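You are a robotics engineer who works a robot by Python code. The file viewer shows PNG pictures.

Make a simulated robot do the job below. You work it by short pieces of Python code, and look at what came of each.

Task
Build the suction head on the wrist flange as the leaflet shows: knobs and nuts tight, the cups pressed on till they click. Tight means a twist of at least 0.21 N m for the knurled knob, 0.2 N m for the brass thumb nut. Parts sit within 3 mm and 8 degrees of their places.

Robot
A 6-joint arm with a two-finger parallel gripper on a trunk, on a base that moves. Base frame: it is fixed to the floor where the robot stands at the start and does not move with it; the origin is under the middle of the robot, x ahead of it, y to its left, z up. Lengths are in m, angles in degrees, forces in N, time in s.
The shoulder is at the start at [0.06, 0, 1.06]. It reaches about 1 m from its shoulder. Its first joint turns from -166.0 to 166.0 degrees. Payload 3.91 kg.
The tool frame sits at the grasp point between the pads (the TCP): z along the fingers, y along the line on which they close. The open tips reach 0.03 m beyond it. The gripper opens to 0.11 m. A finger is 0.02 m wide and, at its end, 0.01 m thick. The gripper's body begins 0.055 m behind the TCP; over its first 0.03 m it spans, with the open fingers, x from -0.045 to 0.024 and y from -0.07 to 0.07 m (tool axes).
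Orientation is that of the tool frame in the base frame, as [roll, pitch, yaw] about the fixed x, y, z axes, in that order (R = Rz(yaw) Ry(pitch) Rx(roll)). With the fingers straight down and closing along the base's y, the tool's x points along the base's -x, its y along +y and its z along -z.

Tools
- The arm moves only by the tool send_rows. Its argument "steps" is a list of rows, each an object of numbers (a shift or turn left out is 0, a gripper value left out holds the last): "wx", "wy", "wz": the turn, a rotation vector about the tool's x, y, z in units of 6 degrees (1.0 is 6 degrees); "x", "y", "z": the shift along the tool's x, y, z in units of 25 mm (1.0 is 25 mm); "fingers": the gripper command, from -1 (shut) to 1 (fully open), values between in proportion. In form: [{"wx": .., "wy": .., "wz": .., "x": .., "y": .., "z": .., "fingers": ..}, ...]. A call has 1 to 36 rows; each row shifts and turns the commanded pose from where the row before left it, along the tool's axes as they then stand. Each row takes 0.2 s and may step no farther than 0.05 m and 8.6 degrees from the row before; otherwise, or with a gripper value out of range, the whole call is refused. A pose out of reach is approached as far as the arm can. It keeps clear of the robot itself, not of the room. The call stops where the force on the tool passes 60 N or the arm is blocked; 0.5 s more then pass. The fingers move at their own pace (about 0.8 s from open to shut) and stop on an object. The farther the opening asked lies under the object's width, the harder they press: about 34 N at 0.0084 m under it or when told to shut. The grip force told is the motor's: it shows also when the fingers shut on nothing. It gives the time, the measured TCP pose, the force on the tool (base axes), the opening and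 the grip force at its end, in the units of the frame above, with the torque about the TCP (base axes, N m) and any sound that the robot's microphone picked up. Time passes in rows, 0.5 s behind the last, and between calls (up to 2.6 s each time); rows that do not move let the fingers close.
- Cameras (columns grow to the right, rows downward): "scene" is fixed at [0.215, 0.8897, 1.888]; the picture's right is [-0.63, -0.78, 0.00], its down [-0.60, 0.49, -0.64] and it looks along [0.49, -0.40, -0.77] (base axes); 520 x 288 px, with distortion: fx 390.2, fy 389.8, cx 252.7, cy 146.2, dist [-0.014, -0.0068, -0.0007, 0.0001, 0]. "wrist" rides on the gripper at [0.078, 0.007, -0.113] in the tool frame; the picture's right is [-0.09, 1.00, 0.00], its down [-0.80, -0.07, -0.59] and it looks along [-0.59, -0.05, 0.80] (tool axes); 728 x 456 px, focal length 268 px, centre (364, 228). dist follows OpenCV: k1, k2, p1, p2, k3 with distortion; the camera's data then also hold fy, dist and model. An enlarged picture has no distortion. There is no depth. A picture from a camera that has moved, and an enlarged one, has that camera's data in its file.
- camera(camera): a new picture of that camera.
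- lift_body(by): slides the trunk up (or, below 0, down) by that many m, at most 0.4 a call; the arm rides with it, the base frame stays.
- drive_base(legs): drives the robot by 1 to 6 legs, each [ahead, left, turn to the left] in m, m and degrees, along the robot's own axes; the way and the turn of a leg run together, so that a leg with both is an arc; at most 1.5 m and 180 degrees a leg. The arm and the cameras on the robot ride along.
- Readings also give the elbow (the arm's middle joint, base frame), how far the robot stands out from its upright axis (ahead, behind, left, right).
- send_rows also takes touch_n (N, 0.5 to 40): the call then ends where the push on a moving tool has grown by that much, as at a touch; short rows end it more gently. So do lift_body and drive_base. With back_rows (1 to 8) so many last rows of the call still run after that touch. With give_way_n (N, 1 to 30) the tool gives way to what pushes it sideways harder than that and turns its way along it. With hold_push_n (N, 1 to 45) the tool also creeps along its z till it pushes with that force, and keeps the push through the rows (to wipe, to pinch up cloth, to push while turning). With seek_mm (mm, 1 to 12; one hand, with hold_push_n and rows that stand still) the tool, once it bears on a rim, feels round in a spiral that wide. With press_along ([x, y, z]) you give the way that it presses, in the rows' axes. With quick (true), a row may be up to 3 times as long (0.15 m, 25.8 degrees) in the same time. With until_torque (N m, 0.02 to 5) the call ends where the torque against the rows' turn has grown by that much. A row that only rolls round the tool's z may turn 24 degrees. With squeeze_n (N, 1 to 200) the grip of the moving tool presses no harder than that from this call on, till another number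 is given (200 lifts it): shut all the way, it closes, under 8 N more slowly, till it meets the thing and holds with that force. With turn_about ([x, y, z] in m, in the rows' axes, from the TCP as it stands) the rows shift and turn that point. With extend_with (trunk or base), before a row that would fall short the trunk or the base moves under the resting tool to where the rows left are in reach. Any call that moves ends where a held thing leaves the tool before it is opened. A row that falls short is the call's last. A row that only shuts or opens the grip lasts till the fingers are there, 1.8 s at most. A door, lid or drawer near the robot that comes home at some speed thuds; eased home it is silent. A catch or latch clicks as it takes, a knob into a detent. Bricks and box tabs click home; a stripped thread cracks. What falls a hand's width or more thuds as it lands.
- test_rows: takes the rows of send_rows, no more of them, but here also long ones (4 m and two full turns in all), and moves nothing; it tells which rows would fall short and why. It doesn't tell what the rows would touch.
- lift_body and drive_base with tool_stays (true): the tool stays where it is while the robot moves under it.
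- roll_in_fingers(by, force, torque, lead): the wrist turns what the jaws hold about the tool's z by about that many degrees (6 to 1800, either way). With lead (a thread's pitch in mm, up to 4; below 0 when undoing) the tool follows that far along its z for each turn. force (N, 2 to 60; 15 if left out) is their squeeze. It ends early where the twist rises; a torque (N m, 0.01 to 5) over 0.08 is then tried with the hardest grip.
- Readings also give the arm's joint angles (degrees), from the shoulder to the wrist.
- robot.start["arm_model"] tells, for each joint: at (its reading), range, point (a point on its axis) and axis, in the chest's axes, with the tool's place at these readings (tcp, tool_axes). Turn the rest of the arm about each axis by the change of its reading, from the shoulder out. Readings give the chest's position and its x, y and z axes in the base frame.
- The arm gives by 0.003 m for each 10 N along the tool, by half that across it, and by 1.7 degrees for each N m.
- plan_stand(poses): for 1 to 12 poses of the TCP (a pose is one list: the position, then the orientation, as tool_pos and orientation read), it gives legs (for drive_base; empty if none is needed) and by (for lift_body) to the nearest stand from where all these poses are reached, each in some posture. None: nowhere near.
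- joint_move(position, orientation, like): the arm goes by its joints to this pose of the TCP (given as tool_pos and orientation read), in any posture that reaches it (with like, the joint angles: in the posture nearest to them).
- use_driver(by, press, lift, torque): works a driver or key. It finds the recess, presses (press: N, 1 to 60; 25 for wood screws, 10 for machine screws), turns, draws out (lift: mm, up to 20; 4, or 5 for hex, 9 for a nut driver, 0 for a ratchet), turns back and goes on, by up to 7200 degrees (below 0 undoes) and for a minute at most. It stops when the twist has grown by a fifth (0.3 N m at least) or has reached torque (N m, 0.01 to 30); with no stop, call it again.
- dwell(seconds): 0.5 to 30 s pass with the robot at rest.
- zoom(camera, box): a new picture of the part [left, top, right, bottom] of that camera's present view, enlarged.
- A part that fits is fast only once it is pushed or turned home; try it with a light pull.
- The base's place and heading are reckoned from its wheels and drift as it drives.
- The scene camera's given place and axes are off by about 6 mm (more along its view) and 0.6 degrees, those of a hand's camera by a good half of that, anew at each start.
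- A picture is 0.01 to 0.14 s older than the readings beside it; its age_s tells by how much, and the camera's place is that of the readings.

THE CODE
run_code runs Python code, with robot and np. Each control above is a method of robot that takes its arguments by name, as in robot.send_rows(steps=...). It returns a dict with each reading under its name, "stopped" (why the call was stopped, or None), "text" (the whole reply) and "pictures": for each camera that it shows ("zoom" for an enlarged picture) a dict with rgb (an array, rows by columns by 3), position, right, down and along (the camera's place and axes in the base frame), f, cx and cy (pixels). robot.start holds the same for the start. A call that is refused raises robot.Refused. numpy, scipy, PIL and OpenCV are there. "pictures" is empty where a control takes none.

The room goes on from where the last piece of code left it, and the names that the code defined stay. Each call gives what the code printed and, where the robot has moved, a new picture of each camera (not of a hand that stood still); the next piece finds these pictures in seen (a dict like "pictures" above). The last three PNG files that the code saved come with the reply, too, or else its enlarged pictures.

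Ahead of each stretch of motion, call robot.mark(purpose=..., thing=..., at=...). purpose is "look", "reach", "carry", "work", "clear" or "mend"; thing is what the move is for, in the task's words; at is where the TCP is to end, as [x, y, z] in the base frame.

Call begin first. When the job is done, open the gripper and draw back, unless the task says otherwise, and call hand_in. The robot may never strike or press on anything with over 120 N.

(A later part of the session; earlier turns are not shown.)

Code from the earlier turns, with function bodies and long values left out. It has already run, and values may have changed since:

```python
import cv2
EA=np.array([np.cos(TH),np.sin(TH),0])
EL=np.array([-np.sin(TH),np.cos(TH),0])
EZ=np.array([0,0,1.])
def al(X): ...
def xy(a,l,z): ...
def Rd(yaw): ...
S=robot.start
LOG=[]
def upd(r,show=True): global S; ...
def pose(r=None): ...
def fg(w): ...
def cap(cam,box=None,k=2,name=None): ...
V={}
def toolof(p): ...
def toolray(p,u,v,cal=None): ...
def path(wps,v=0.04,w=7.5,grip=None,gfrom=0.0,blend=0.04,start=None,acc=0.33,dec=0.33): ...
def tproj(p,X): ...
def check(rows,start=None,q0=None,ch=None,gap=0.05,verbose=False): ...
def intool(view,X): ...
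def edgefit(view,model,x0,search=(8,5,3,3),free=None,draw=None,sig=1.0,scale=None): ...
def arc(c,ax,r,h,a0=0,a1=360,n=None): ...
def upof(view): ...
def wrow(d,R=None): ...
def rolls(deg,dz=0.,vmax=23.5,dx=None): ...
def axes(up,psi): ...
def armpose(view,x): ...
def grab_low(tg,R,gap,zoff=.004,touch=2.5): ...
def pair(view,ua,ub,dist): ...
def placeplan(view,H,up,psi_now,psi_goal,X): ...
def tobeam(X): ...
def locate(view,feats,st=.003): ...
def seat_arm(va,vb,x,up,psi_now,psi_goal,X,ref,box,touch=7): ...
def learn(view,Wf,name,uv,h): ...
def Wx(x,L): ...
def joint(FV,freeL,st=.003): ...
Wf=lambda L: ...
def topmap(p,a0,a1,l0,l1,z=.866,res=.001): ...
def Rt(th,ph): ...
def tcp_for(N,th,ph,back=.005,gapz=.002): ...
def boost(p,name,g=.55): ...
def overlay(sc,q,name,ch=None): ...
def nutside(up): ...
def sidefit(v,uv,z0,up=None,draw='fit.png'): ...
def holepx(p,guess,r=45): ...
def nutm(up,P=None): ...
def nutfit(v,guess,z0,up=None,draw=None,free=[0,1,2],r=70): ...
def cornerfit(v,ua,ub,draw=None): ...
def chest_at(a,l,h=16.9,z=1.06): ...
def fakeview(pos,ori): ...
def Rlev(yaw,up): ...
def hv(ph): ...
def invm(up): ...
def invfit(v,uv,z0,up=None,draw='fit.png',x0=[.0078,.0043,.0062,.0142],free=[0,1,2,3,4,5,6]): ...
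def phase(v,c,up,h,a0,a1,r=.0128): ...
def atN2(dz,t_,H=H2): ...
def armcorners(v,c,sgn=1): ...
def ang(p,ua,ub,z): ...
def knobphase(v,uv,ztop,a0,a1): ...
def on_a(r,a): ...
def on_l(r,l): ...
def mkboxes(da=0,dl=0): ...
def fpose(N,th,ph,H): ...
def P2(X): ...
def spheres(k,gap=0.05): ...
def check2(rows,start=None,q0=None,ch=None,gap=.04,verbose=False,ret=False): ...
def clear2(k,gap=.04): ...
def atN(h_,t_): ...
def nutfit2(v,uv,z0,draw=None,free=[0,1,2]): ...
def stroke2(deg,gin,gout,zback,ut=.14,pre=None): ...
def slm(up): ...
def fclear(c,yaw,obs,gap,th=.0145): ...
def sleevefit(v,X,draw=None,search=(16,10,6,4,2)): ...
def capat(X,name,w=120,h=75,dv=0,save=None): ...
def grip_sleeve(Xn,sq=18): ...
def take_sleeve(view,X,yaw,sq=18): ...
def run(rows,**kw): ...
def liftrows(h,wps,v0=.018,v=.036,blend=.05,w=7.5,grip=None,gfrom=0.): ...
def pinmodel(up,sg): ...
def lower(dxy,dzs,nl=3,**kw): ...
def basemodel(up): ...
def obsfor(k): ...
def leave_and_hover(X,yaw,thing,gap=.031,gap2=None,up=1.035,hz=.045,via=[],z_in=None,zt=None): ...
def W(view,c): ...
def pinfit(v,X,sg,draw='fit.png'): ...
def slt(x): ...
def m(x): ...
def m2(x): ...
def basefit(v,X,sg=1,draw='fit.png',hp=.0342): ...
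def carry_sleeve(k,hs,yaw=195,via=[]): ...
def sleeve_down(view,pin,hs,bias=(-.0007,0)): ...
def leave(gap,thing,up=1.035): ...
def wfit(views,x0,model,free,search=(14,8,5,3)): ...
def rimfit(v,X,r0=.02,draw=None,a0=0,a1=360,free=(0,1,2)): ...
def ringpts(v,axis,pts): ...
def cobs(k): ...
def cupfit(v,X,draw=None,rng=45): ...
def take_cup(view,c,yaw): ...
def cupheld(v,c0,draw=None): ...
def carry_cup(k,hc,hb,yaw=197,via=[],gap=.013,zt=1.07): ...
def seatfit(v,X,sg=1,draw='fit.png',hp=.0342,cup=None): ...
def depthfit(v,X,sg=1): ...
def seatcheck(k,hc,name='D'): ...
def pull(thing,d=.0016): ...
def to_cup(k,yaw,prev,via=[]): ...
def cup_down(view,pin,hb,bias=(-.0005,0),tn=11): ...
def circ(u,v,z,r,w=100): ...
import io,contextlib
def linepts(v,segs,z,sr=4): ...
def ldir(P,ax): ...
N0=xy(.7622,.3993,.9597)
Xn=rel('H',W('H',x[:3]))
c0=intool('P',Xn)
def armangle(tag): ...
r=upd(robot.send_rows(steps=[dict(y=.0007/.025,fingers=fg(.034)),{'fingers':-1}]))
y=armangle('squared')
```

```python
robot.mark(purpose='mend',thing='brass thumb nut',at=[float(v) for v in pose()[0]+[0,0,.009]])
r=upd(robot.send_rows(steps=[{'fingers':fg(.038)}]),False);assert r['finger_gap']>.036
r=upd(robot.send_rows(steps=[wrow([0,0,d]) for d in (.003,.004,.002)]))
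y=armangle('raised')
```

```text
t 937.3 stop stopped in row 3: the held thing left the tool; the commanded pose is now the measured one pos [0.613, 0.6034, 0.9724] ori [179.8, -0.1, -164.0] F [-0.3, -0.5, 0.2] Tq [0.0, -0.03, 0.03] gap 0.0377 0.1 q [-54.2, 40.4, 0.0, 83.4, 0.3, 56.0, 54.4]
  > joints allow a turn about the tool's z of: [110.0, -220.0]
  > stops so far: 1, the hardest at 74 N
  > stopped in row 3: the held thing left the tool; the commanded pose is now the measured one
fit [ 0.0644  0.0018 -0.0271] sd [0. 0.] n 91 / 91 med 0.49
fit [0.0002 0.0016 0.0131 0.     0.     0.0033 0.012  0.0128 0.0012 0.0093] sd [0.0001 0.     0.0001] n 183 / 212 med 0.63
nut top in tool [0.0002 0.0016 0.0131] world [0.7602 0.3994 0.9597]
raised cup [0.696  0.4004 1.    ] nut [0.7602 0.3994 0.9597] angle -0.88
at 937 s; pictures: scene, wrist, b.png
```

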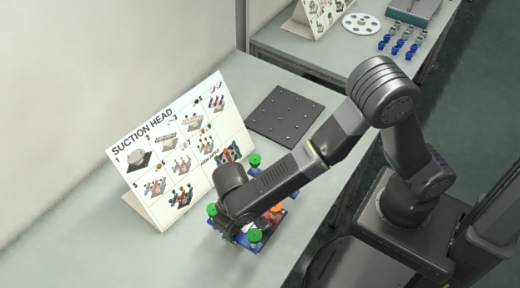

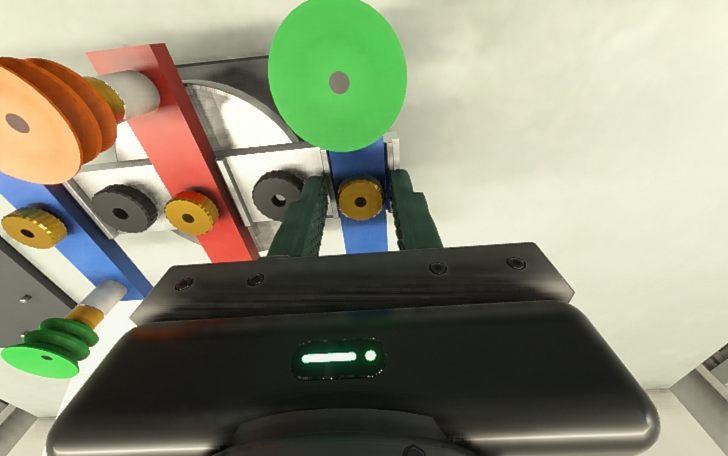

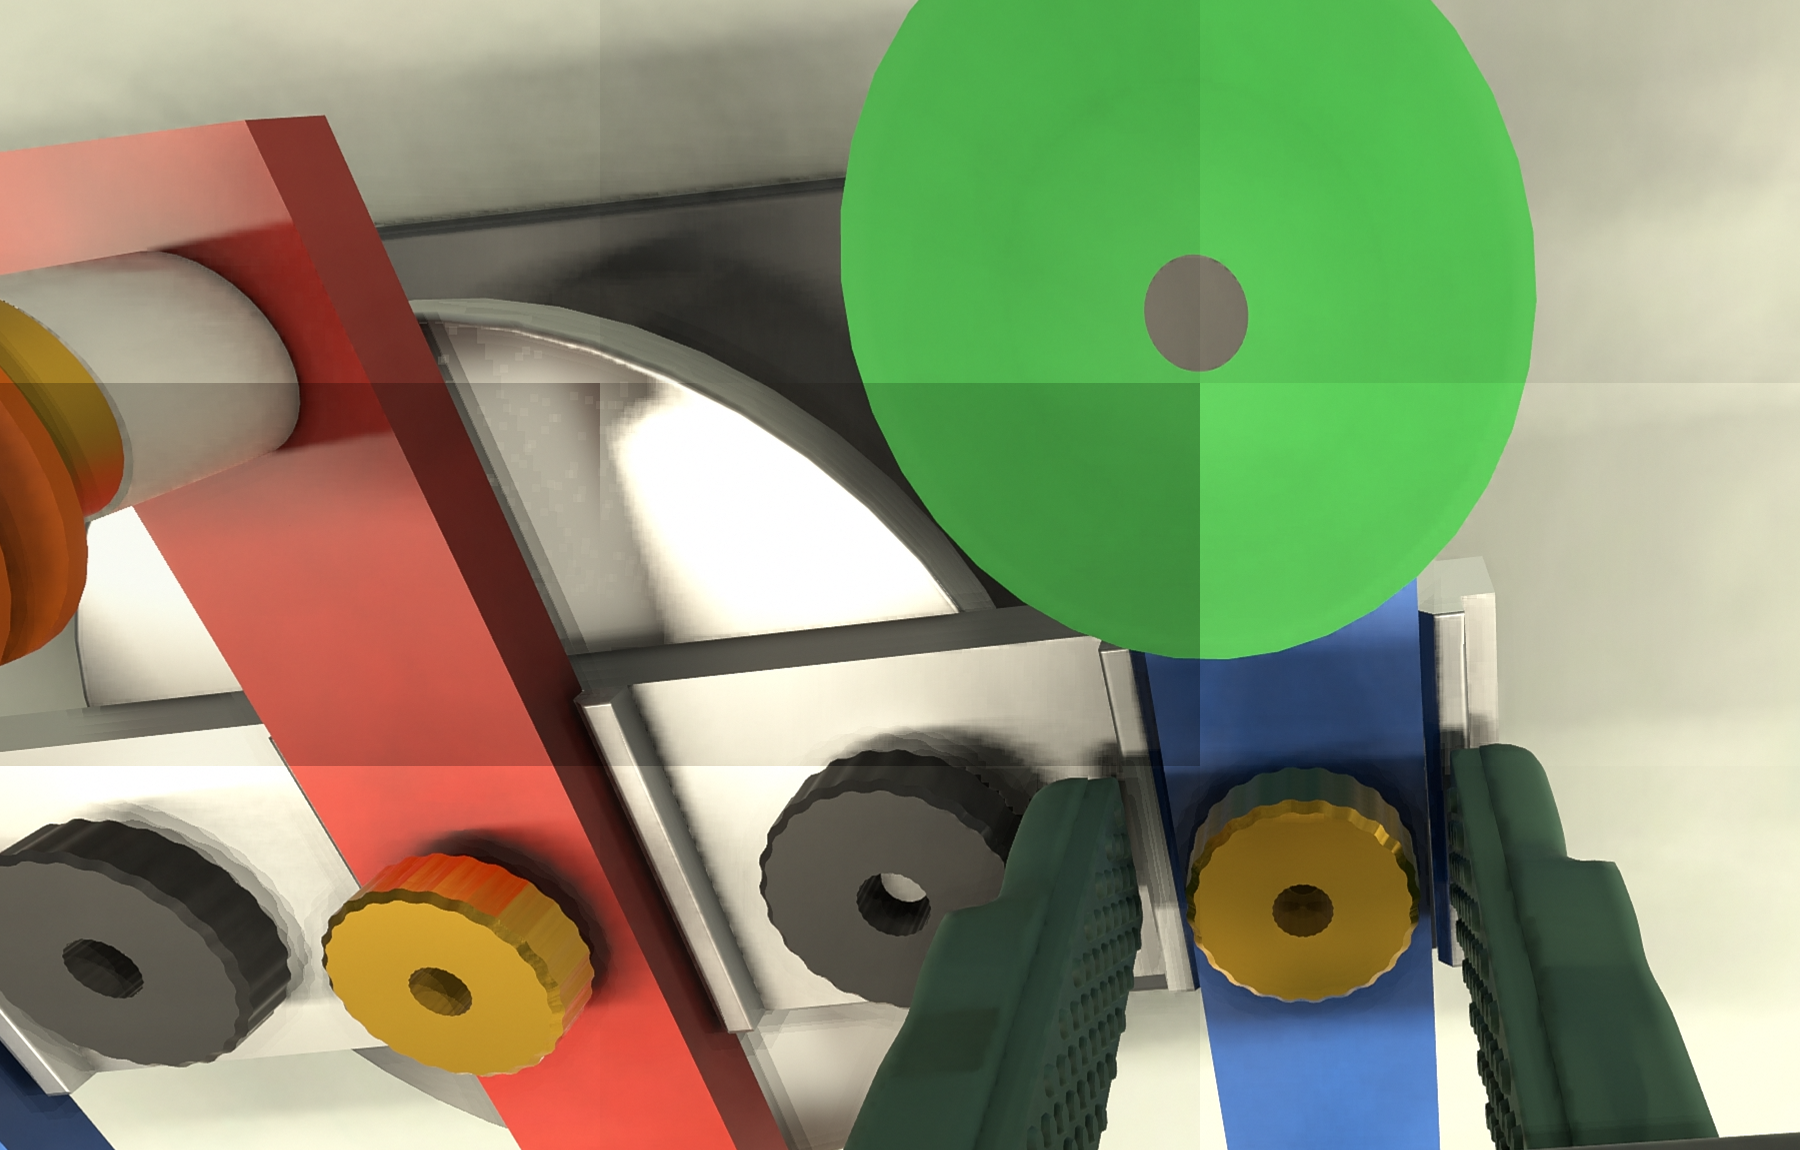

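```python
r=upd(robot.send_rows(steps=[dict(z=-.003/.025,y=.0006/.025),dict(z=-.0024/.025,y=.0006/.025)]))
y=armangle('raised')
```

```text
t 938.0 stop None pos [0.6125, 0.605, 0.9774] ori [179.8, -0.1, -164.0] F [0.0, -0.9, -0.2] Tq [-0.01, -0.01, 0.03] gap 0.0377 0.1 q [-54.2, 40.2, 0.0, 82.7, 0.3, 56.8, 54.4]
  > joints allow a turn about the tool's z of: [110.0, -220.0]
  > stops so far: 1, the hardest at 74 N
fit [ 0.0657  0.0001 -0.0214] sd [0. 0.] n 91 / 91 med 0.27
fit [0.0016 0.     0.0175 0.     0.     0.0033 0.012  0.0128 0.0012 0.0093] sd [0.0001 0.     0.0001] n 179 / 212 med 0.57
nut top in tool [0.0016 0.     0.0175] world [0.7611 0.3998 0.9609]
raised cup [0.6971 0.4008 1.    ] nut [0.7611 0.3998 0.9609] angle -0.92
at 938 s; pictures: scene, wrist, b.png
```

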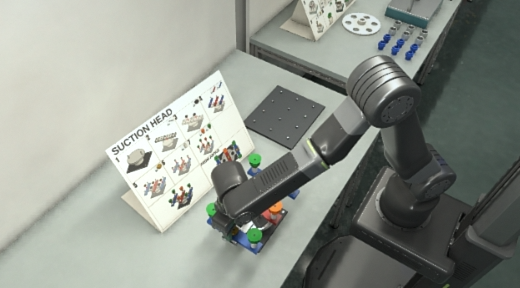

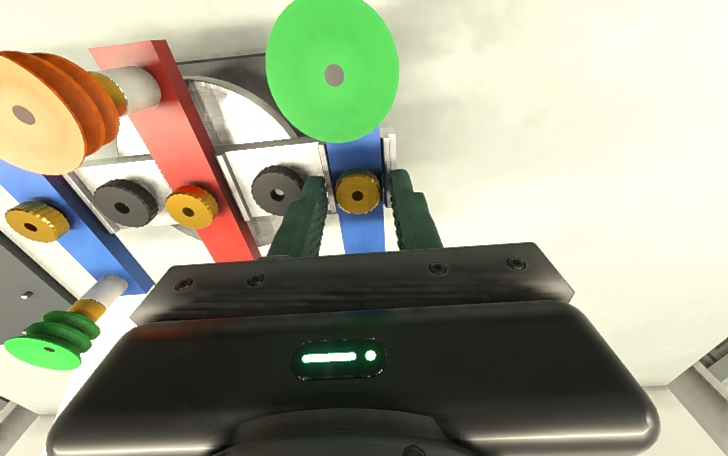

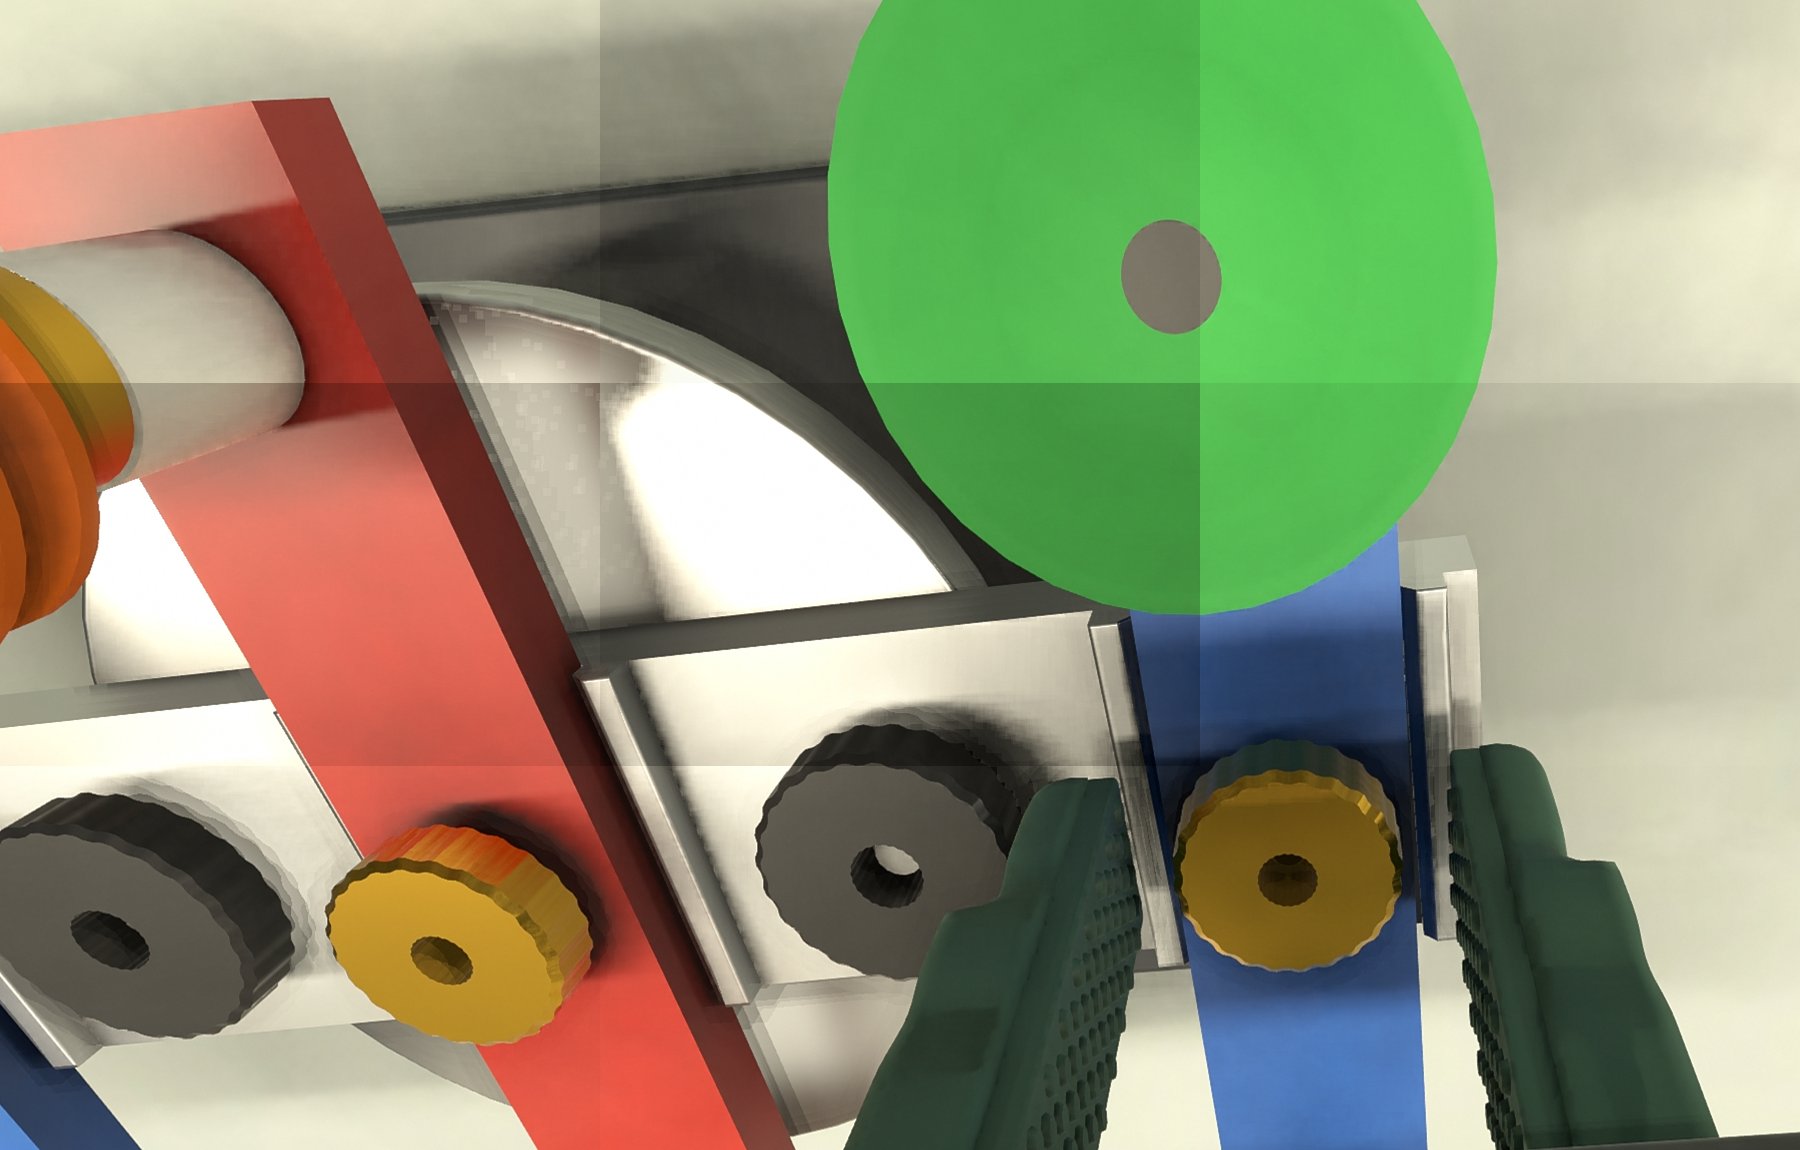

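```python
r=upd(robot.send_rows(steps=[dict(x=.0008/.025,z=-.0006/.025,fingers=fg(.033)),{'fingers':-1}]))
assert .022<r['finger_gap']<.027 and not r['stopped']
q0=r['joint angles'][6]
r=upd(robot.send_rows(steps=rolls(45,.00012,9.),until_torque=.36))
print('turned',r['joint angles'][6]-q0)
for i in range(6):
    if r['ft_torque'][2]>=.31 and r['joint angles'][6]-q0>52: break
    r=upd(robot.send_rows(steps=[{'wz':3/6}]),False);print(round(r['joint angles'][6]-q0,1),r['ft_torque'],r['wrist_force'],r['finger_gap'],[l for l in r['text'].split('\n') if 'heard' in l])
    if r['stopped'] or r['ft_torque'][2]>.38: break
capat(N0,'P',dv=-6,save='n3.png')
```

```text
t 938.9 stop None pos [0.6122, 0.6044, 0.9788] ori [179.9, -0.2, -164.0] F [-0.6, -1.8, 0.2] Tq [-0.02, -0.02, -0.01] gap 0.0243 34.1 q [-54.3, 40.2, 0.0, 82.6, 0.3, 57.2, 54.5]
  > joints allow a turn about the tool's z of: [110.0, -220.0]
  > stops so far: 1, the hardest at 74 N
t 940.7 stop None pos [0.6119, 0.6038, 0.9794] ori [179.8, 0.0, 151.1] F [3.6, -1.0, 1.3] Tq [-0.02, -0.03, 0.22] gap 0.0243 33.9 q [-54.5, 40.0, 0.0, 83.0, -0.1, 56.8, 99.8]
  > joints allow a turn about the tool's z of: [70.0, -270.0]
  > stops so far: 1, the hardest at 74 N
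turned 45.3
47.7 [-0.03, -0.05, 0.26] [2.5, 1.2, 1.2] 0.0243 []
50.6 [-0.05, -0.03, 0.2] [2.5, 2.2, 0.7] 0.0243 []
53.5 [0.0, -0.06, 0.32] [0.5, 0.1, 1.9] 0.0244 []
at 942 s; pictures: scene, wrist, n3.png
```

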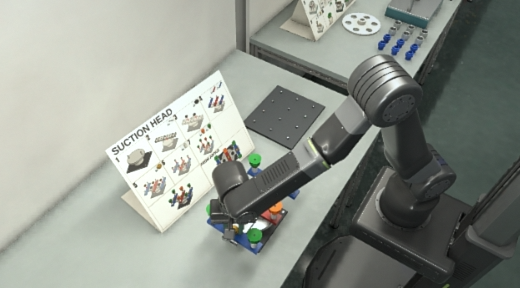

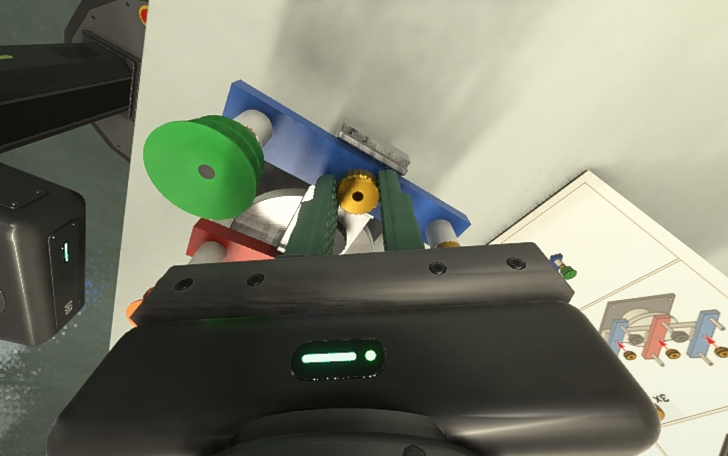

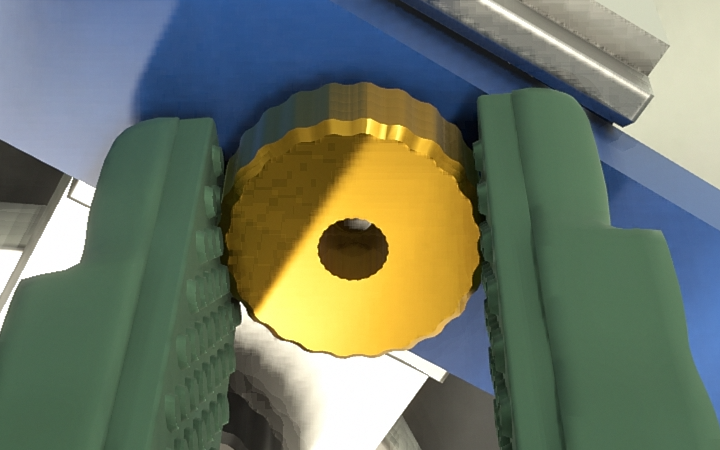

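```python
r=upd(robot.send_rows(steps=[{'wz':3/6},{'x':0},{'x':0}]));print(r['joint angles'][6]-q0)
```

```text
t 943.1 stop None pos [0.6116, 0.6039, 0.9794] ori [179.8, -0.2, 139.6] F [1.2, -1.1, 2.4] Tq [0.03, -0.18, 0.28] gap 0.0244 33.6 q [-54.4, 40.0, 0.0, 83.0, 0.1, 56.7, 111.2]
  > mean force: [1.29, -1.11, 2.29]
  > joints allow a turn about the tool's z of: [60.0, -280.0]
  > stops so far: 1, the hardest at 74 N
56.7
at 943 s; pictures: scene, wrist
```

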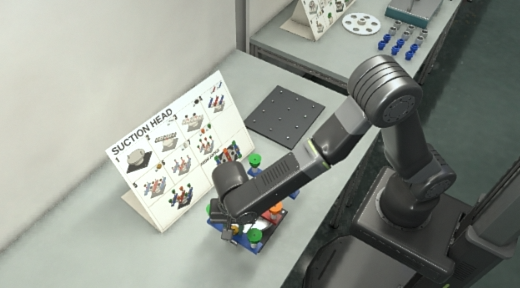

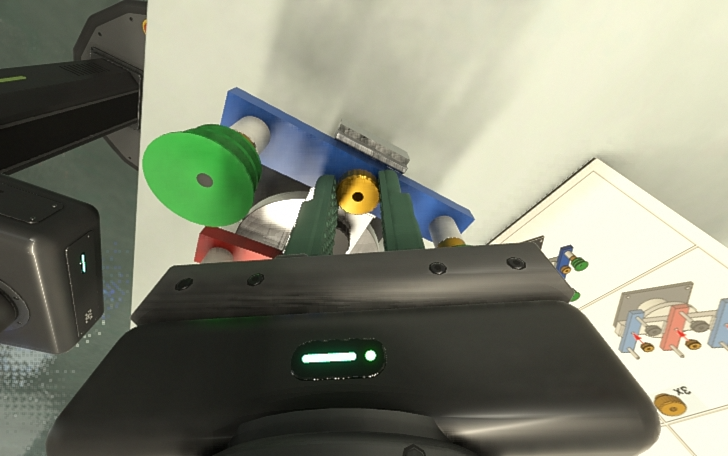

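```python
p,R=pose();end=xy(.745,.15,1.17)
robot.mark(purpose='clear',thing='brass thumb nut',at=[float(x) for x in end])
r=upd(robot.send_rows(steps=[{'fingers':fg(.040)}]),False);print(r['finger_gap'],r['wrist_force']);assert r['finger_gap']>.037
def retreat():
    p,R=pose();R=Rd(S['orientation'][2]);q=np.array([p[0],p[1],1.065])
    rows=path([(q,R)],v=.028,acc=.3,dec=9)+path([([p[0],p[1],1.11],R),(end,Rd(197))],start=(q,R),v=.038,acc=.6,blend=.03,grip=.1,gfrom=.3)
    check(rows,gap=.06);t=robot.test_rows(steps=rows);assert 'every row is in reach' in t['text'],t['text']
    return run(rows)
r=retreat()
V['s1']=cap('scene',[100,60,340,270],5,'a.png')
V['fin']=cap('wrist',[350,0,708,240],4,'b.png')
```

```text
0.0405 [-0.2, -0.2, 0.6]
rows 16 leaf/wall/table [(0.179, 'finger', 0), (0.469, 'body', 0), (0.141, 'upper', 0)] ik 0.0 dq 10.8 q [-31.   8.   0.  93.   0.  79.  30.]
t 948.1 stop None pos [0.669, 0.3582, 1.1691] ori [179.5, -0.2, -163.1] F [-0.6, -0.1, -0.4] Tq [0.0, 0.02, -0.01] gap 0.0999 0.0 q [-30.9, 8.2, 0.0, 93.0, 0.4, 78.8, 30.4]
  > joints allow a turn about the tool's z of: [140.0, -200.0]
  > stops so far: 1, the hardest at 74 N
at 948 s; pictures: scene, wrist, a.png, b.png
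```

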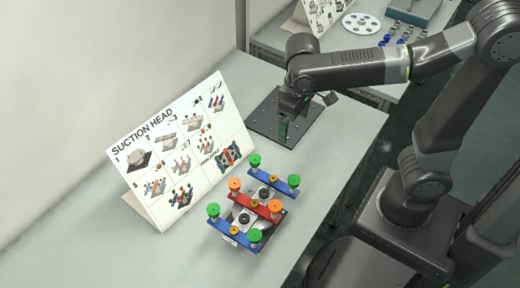

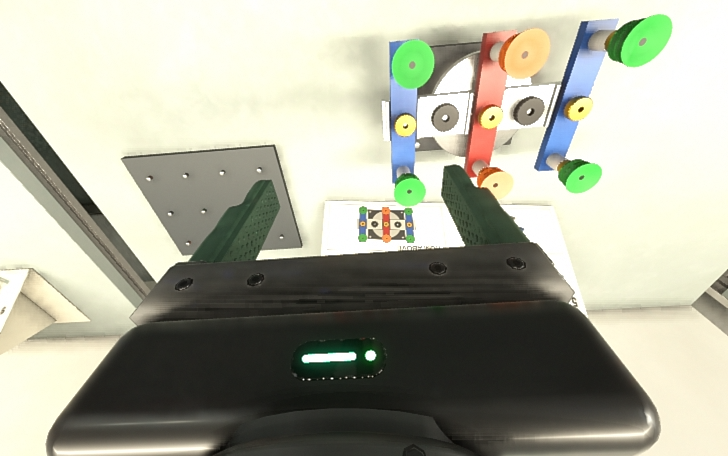

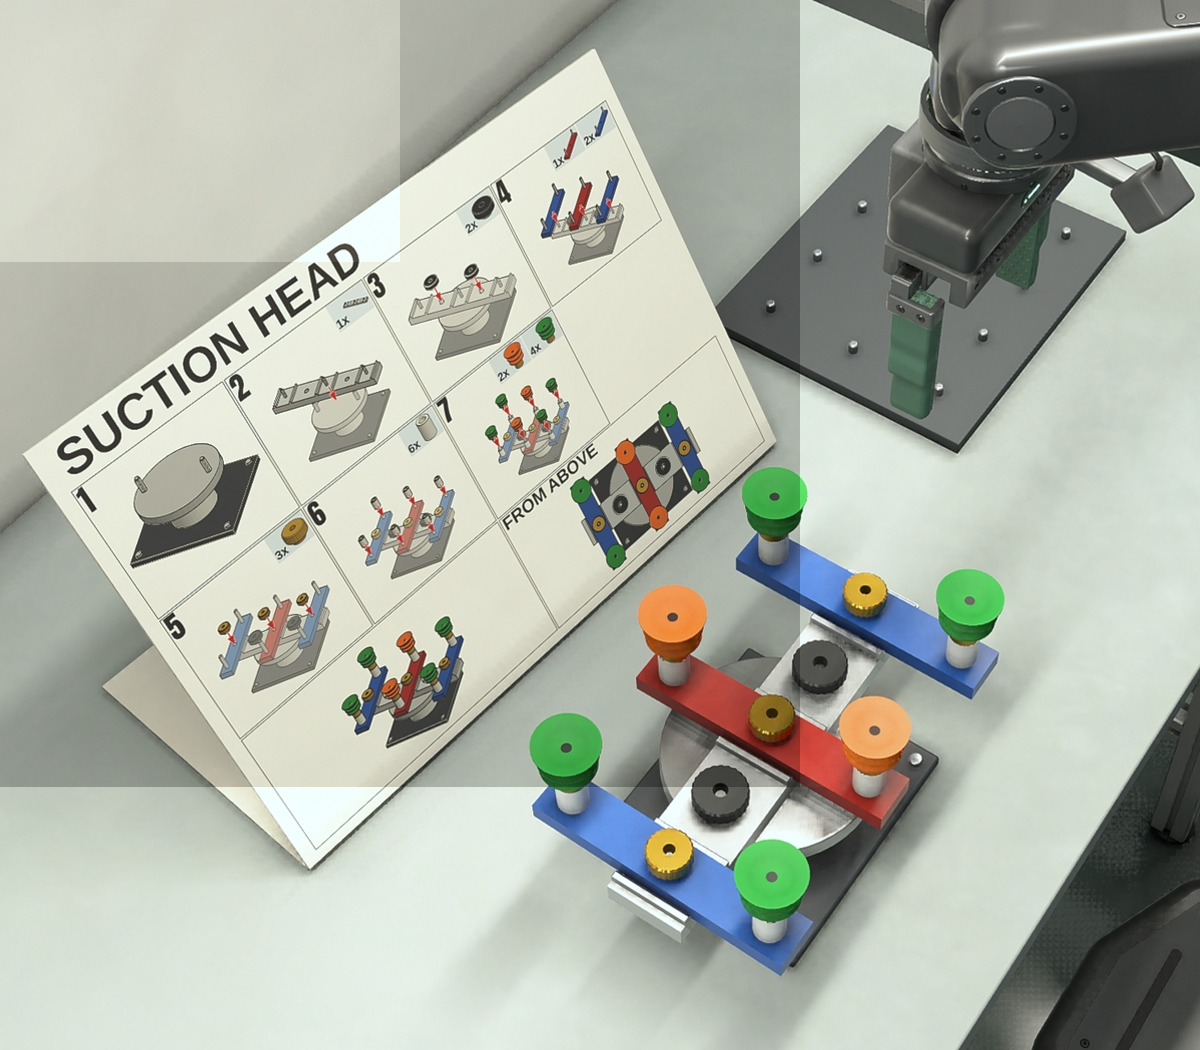

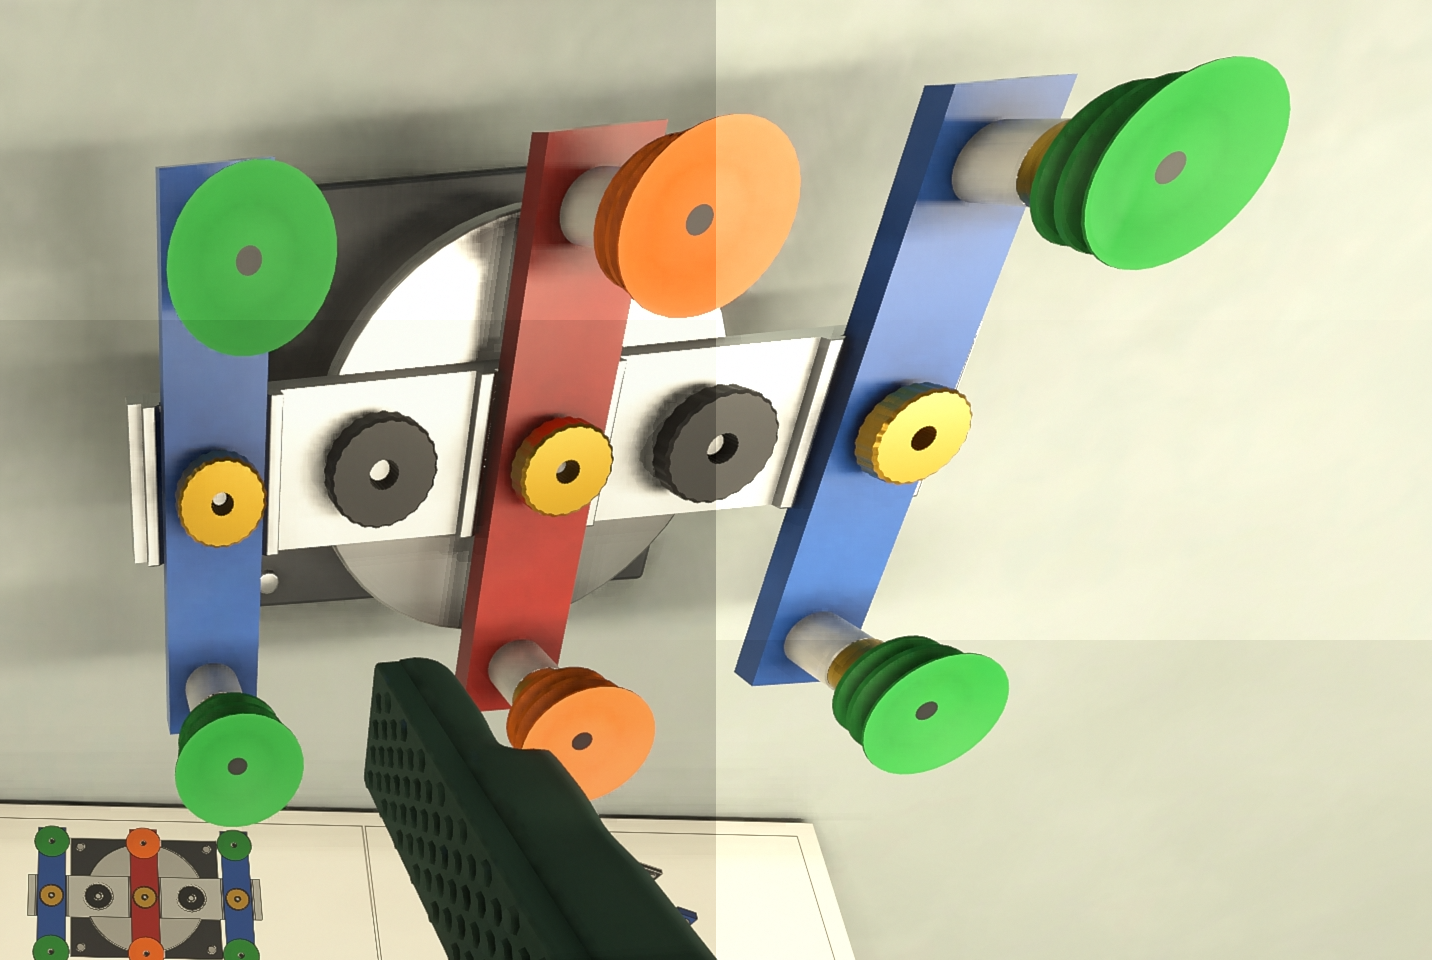

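```python
p=V['fin'];up=upof('fin');tp,tR=toolof(p);res={}
discs={'Rn':(248,260),'Cn':(700,220),'Ln':(1170,168),'Rf':(237,766),'Cf':(582,741),'Lf':(926,711)}
for k,(u,v) in discs.items():
    X=circ(u,v,1.0002,0)+[0,0,.0038];capat(X,'T',w=100,h=75)
    with contextlib.redirect_stdout(io.StringIO()): c=cupfit('T',X,rng=16)
    res[k]=W('T',c)
zr=np.median([v[2] for v in res.values()]);print('rim heights',{k:round(v[2],4) for k,v in res.items()})
pts={}
def centre(u,v,z,rs,free):
    X=circ(u,v,z,0);capat(X,'T',w=60,h=45);upp=upof('T')
    with contextlib.redirect_stdout(io.StringIO()):
        x=edgefit('T',lambda x:[arc(x[:3],upp,r,0,0,360) for r in x[3:]],[*intool('T',X),*rs],search=(7,5,3),free=free)
    return W('T',x[:3])
for k,(u,v) in discs.items(): pts[k]=centre(u,v,zr-.0038,[.003],[0,1,3])
for k,(u,v) in {'kR':(384,474),'kL':(723,448)}.items(): pts[k]=centre(u,v,zr-.0572,[.0043,.0153],[0,1,3,4])
for k,(u,v) in {'nR':(222,504),'nC':(568,472),'nL':(924,438)}.items(): pts[k]=centre(u,v,zr-.044,[.0033],[0,1,3])
O=(pts['kR']+pts['kL'])/2;el=pts['kL']-pts['kR'];print('stud spacing',np.linalg.norm(el));el/=np.linalg.norm(el);ea=np.cross(el,EZ);print('flange dir',np.degrees(np.arctan2(ea@EL,ea@EA)))
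for k,X in pts.items():
    a,l=(X-O)@ea*1000,(X-O)@el*1000
    na={'f':65,'n':-65}.get(k[1],0) if k in discs else 0;nl={'R':-100,'C':0,'L':100}[k[0] if k in discs else k[1]]*(.5 if k[0]=='k' else 1)
    print(k,'off',round(a-na,1),round(l-nl,1),'=',round(np.hypot(a-na,l-nl),1))
print('plate',ldir(linepts('fin',[((266,604),(365,598)),((618,579),(638,578))],.868),'l'))
print('sounds',[(r['t'],l) for r in LOG for l in r['text'].split('\n') if 'heard' in l])
V['x']=cap('wrist',[545,10,680,200],6,'b.png')
```

```text
rim heights {'Rn': np.float64(1.0029), 'Cn': np.float64(1.0026), 'Ln': np.float64(1.0017), 'Rf': np.float64(1.003), 'Cf': np.float64(1.003), 'Lf': np.float64(1.0023)}
stud spacing 0.10002328493828376
flange dir -0.7770183108611192
Rn off 0.7 -0.9 = 1.2
Cn off 0.4 -0.4 = 0.5
Ln off -1.8 0.2 = 1.8
Rf off 1.3 -0.0 = 1.3
Cf off 0.8 1.6 = 1.8
Lf off -1.5 -0.1 = 1.5
kR off 0.0 -0.0 = 0.0
kL off 0.0 0.0 = 0.0
nR off 1.0 -0.4 = 1.1
nC off -0.6 -0.7 = 0.9
nL off -2.2 -1.1 = 2.4
plate (np.float64(-0.75), np.float64(0.8319), np.float64(0.086))
sounds [(816.2, 'heard: snap'), (837.0, 'heard: snap'), (857.4, 'heard: snap'), (880.0, 'heard: snap'), (899.6, 'heard: snap'), (918.6, 'heard: snap')]
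at 948 s; pictures: b.png
```

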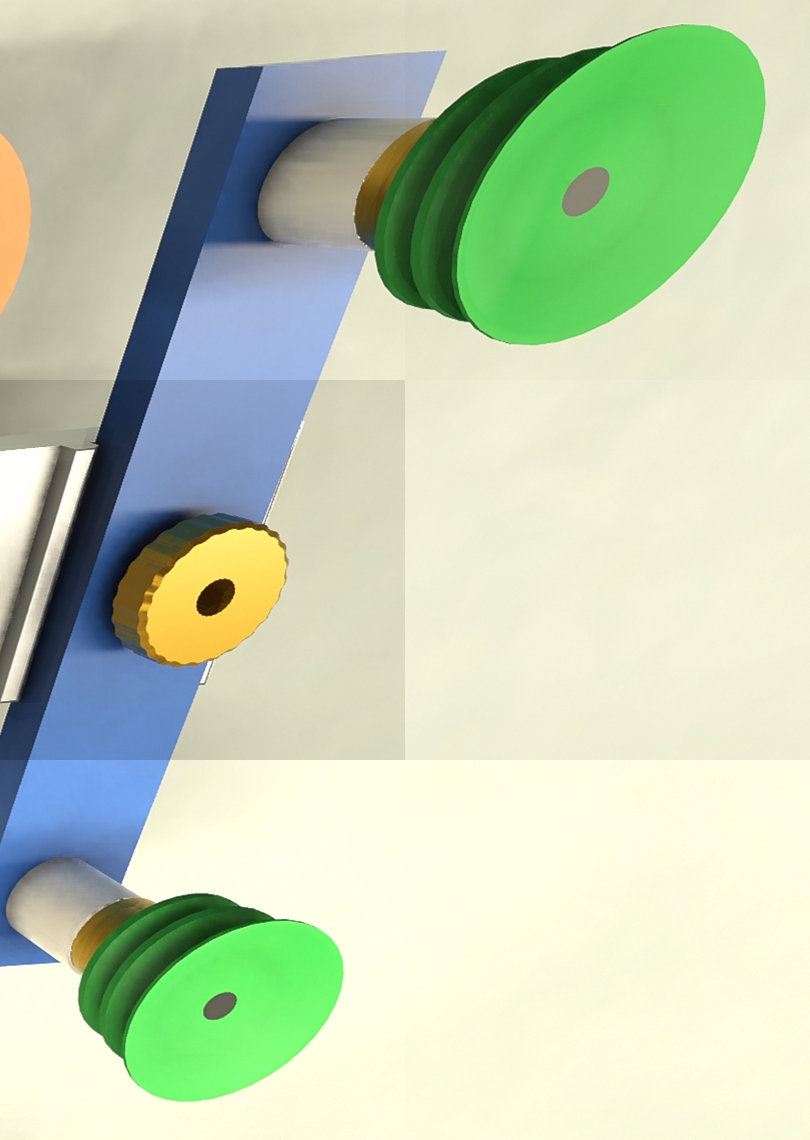

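Request:
hand_in()

```text
Handed in.
```

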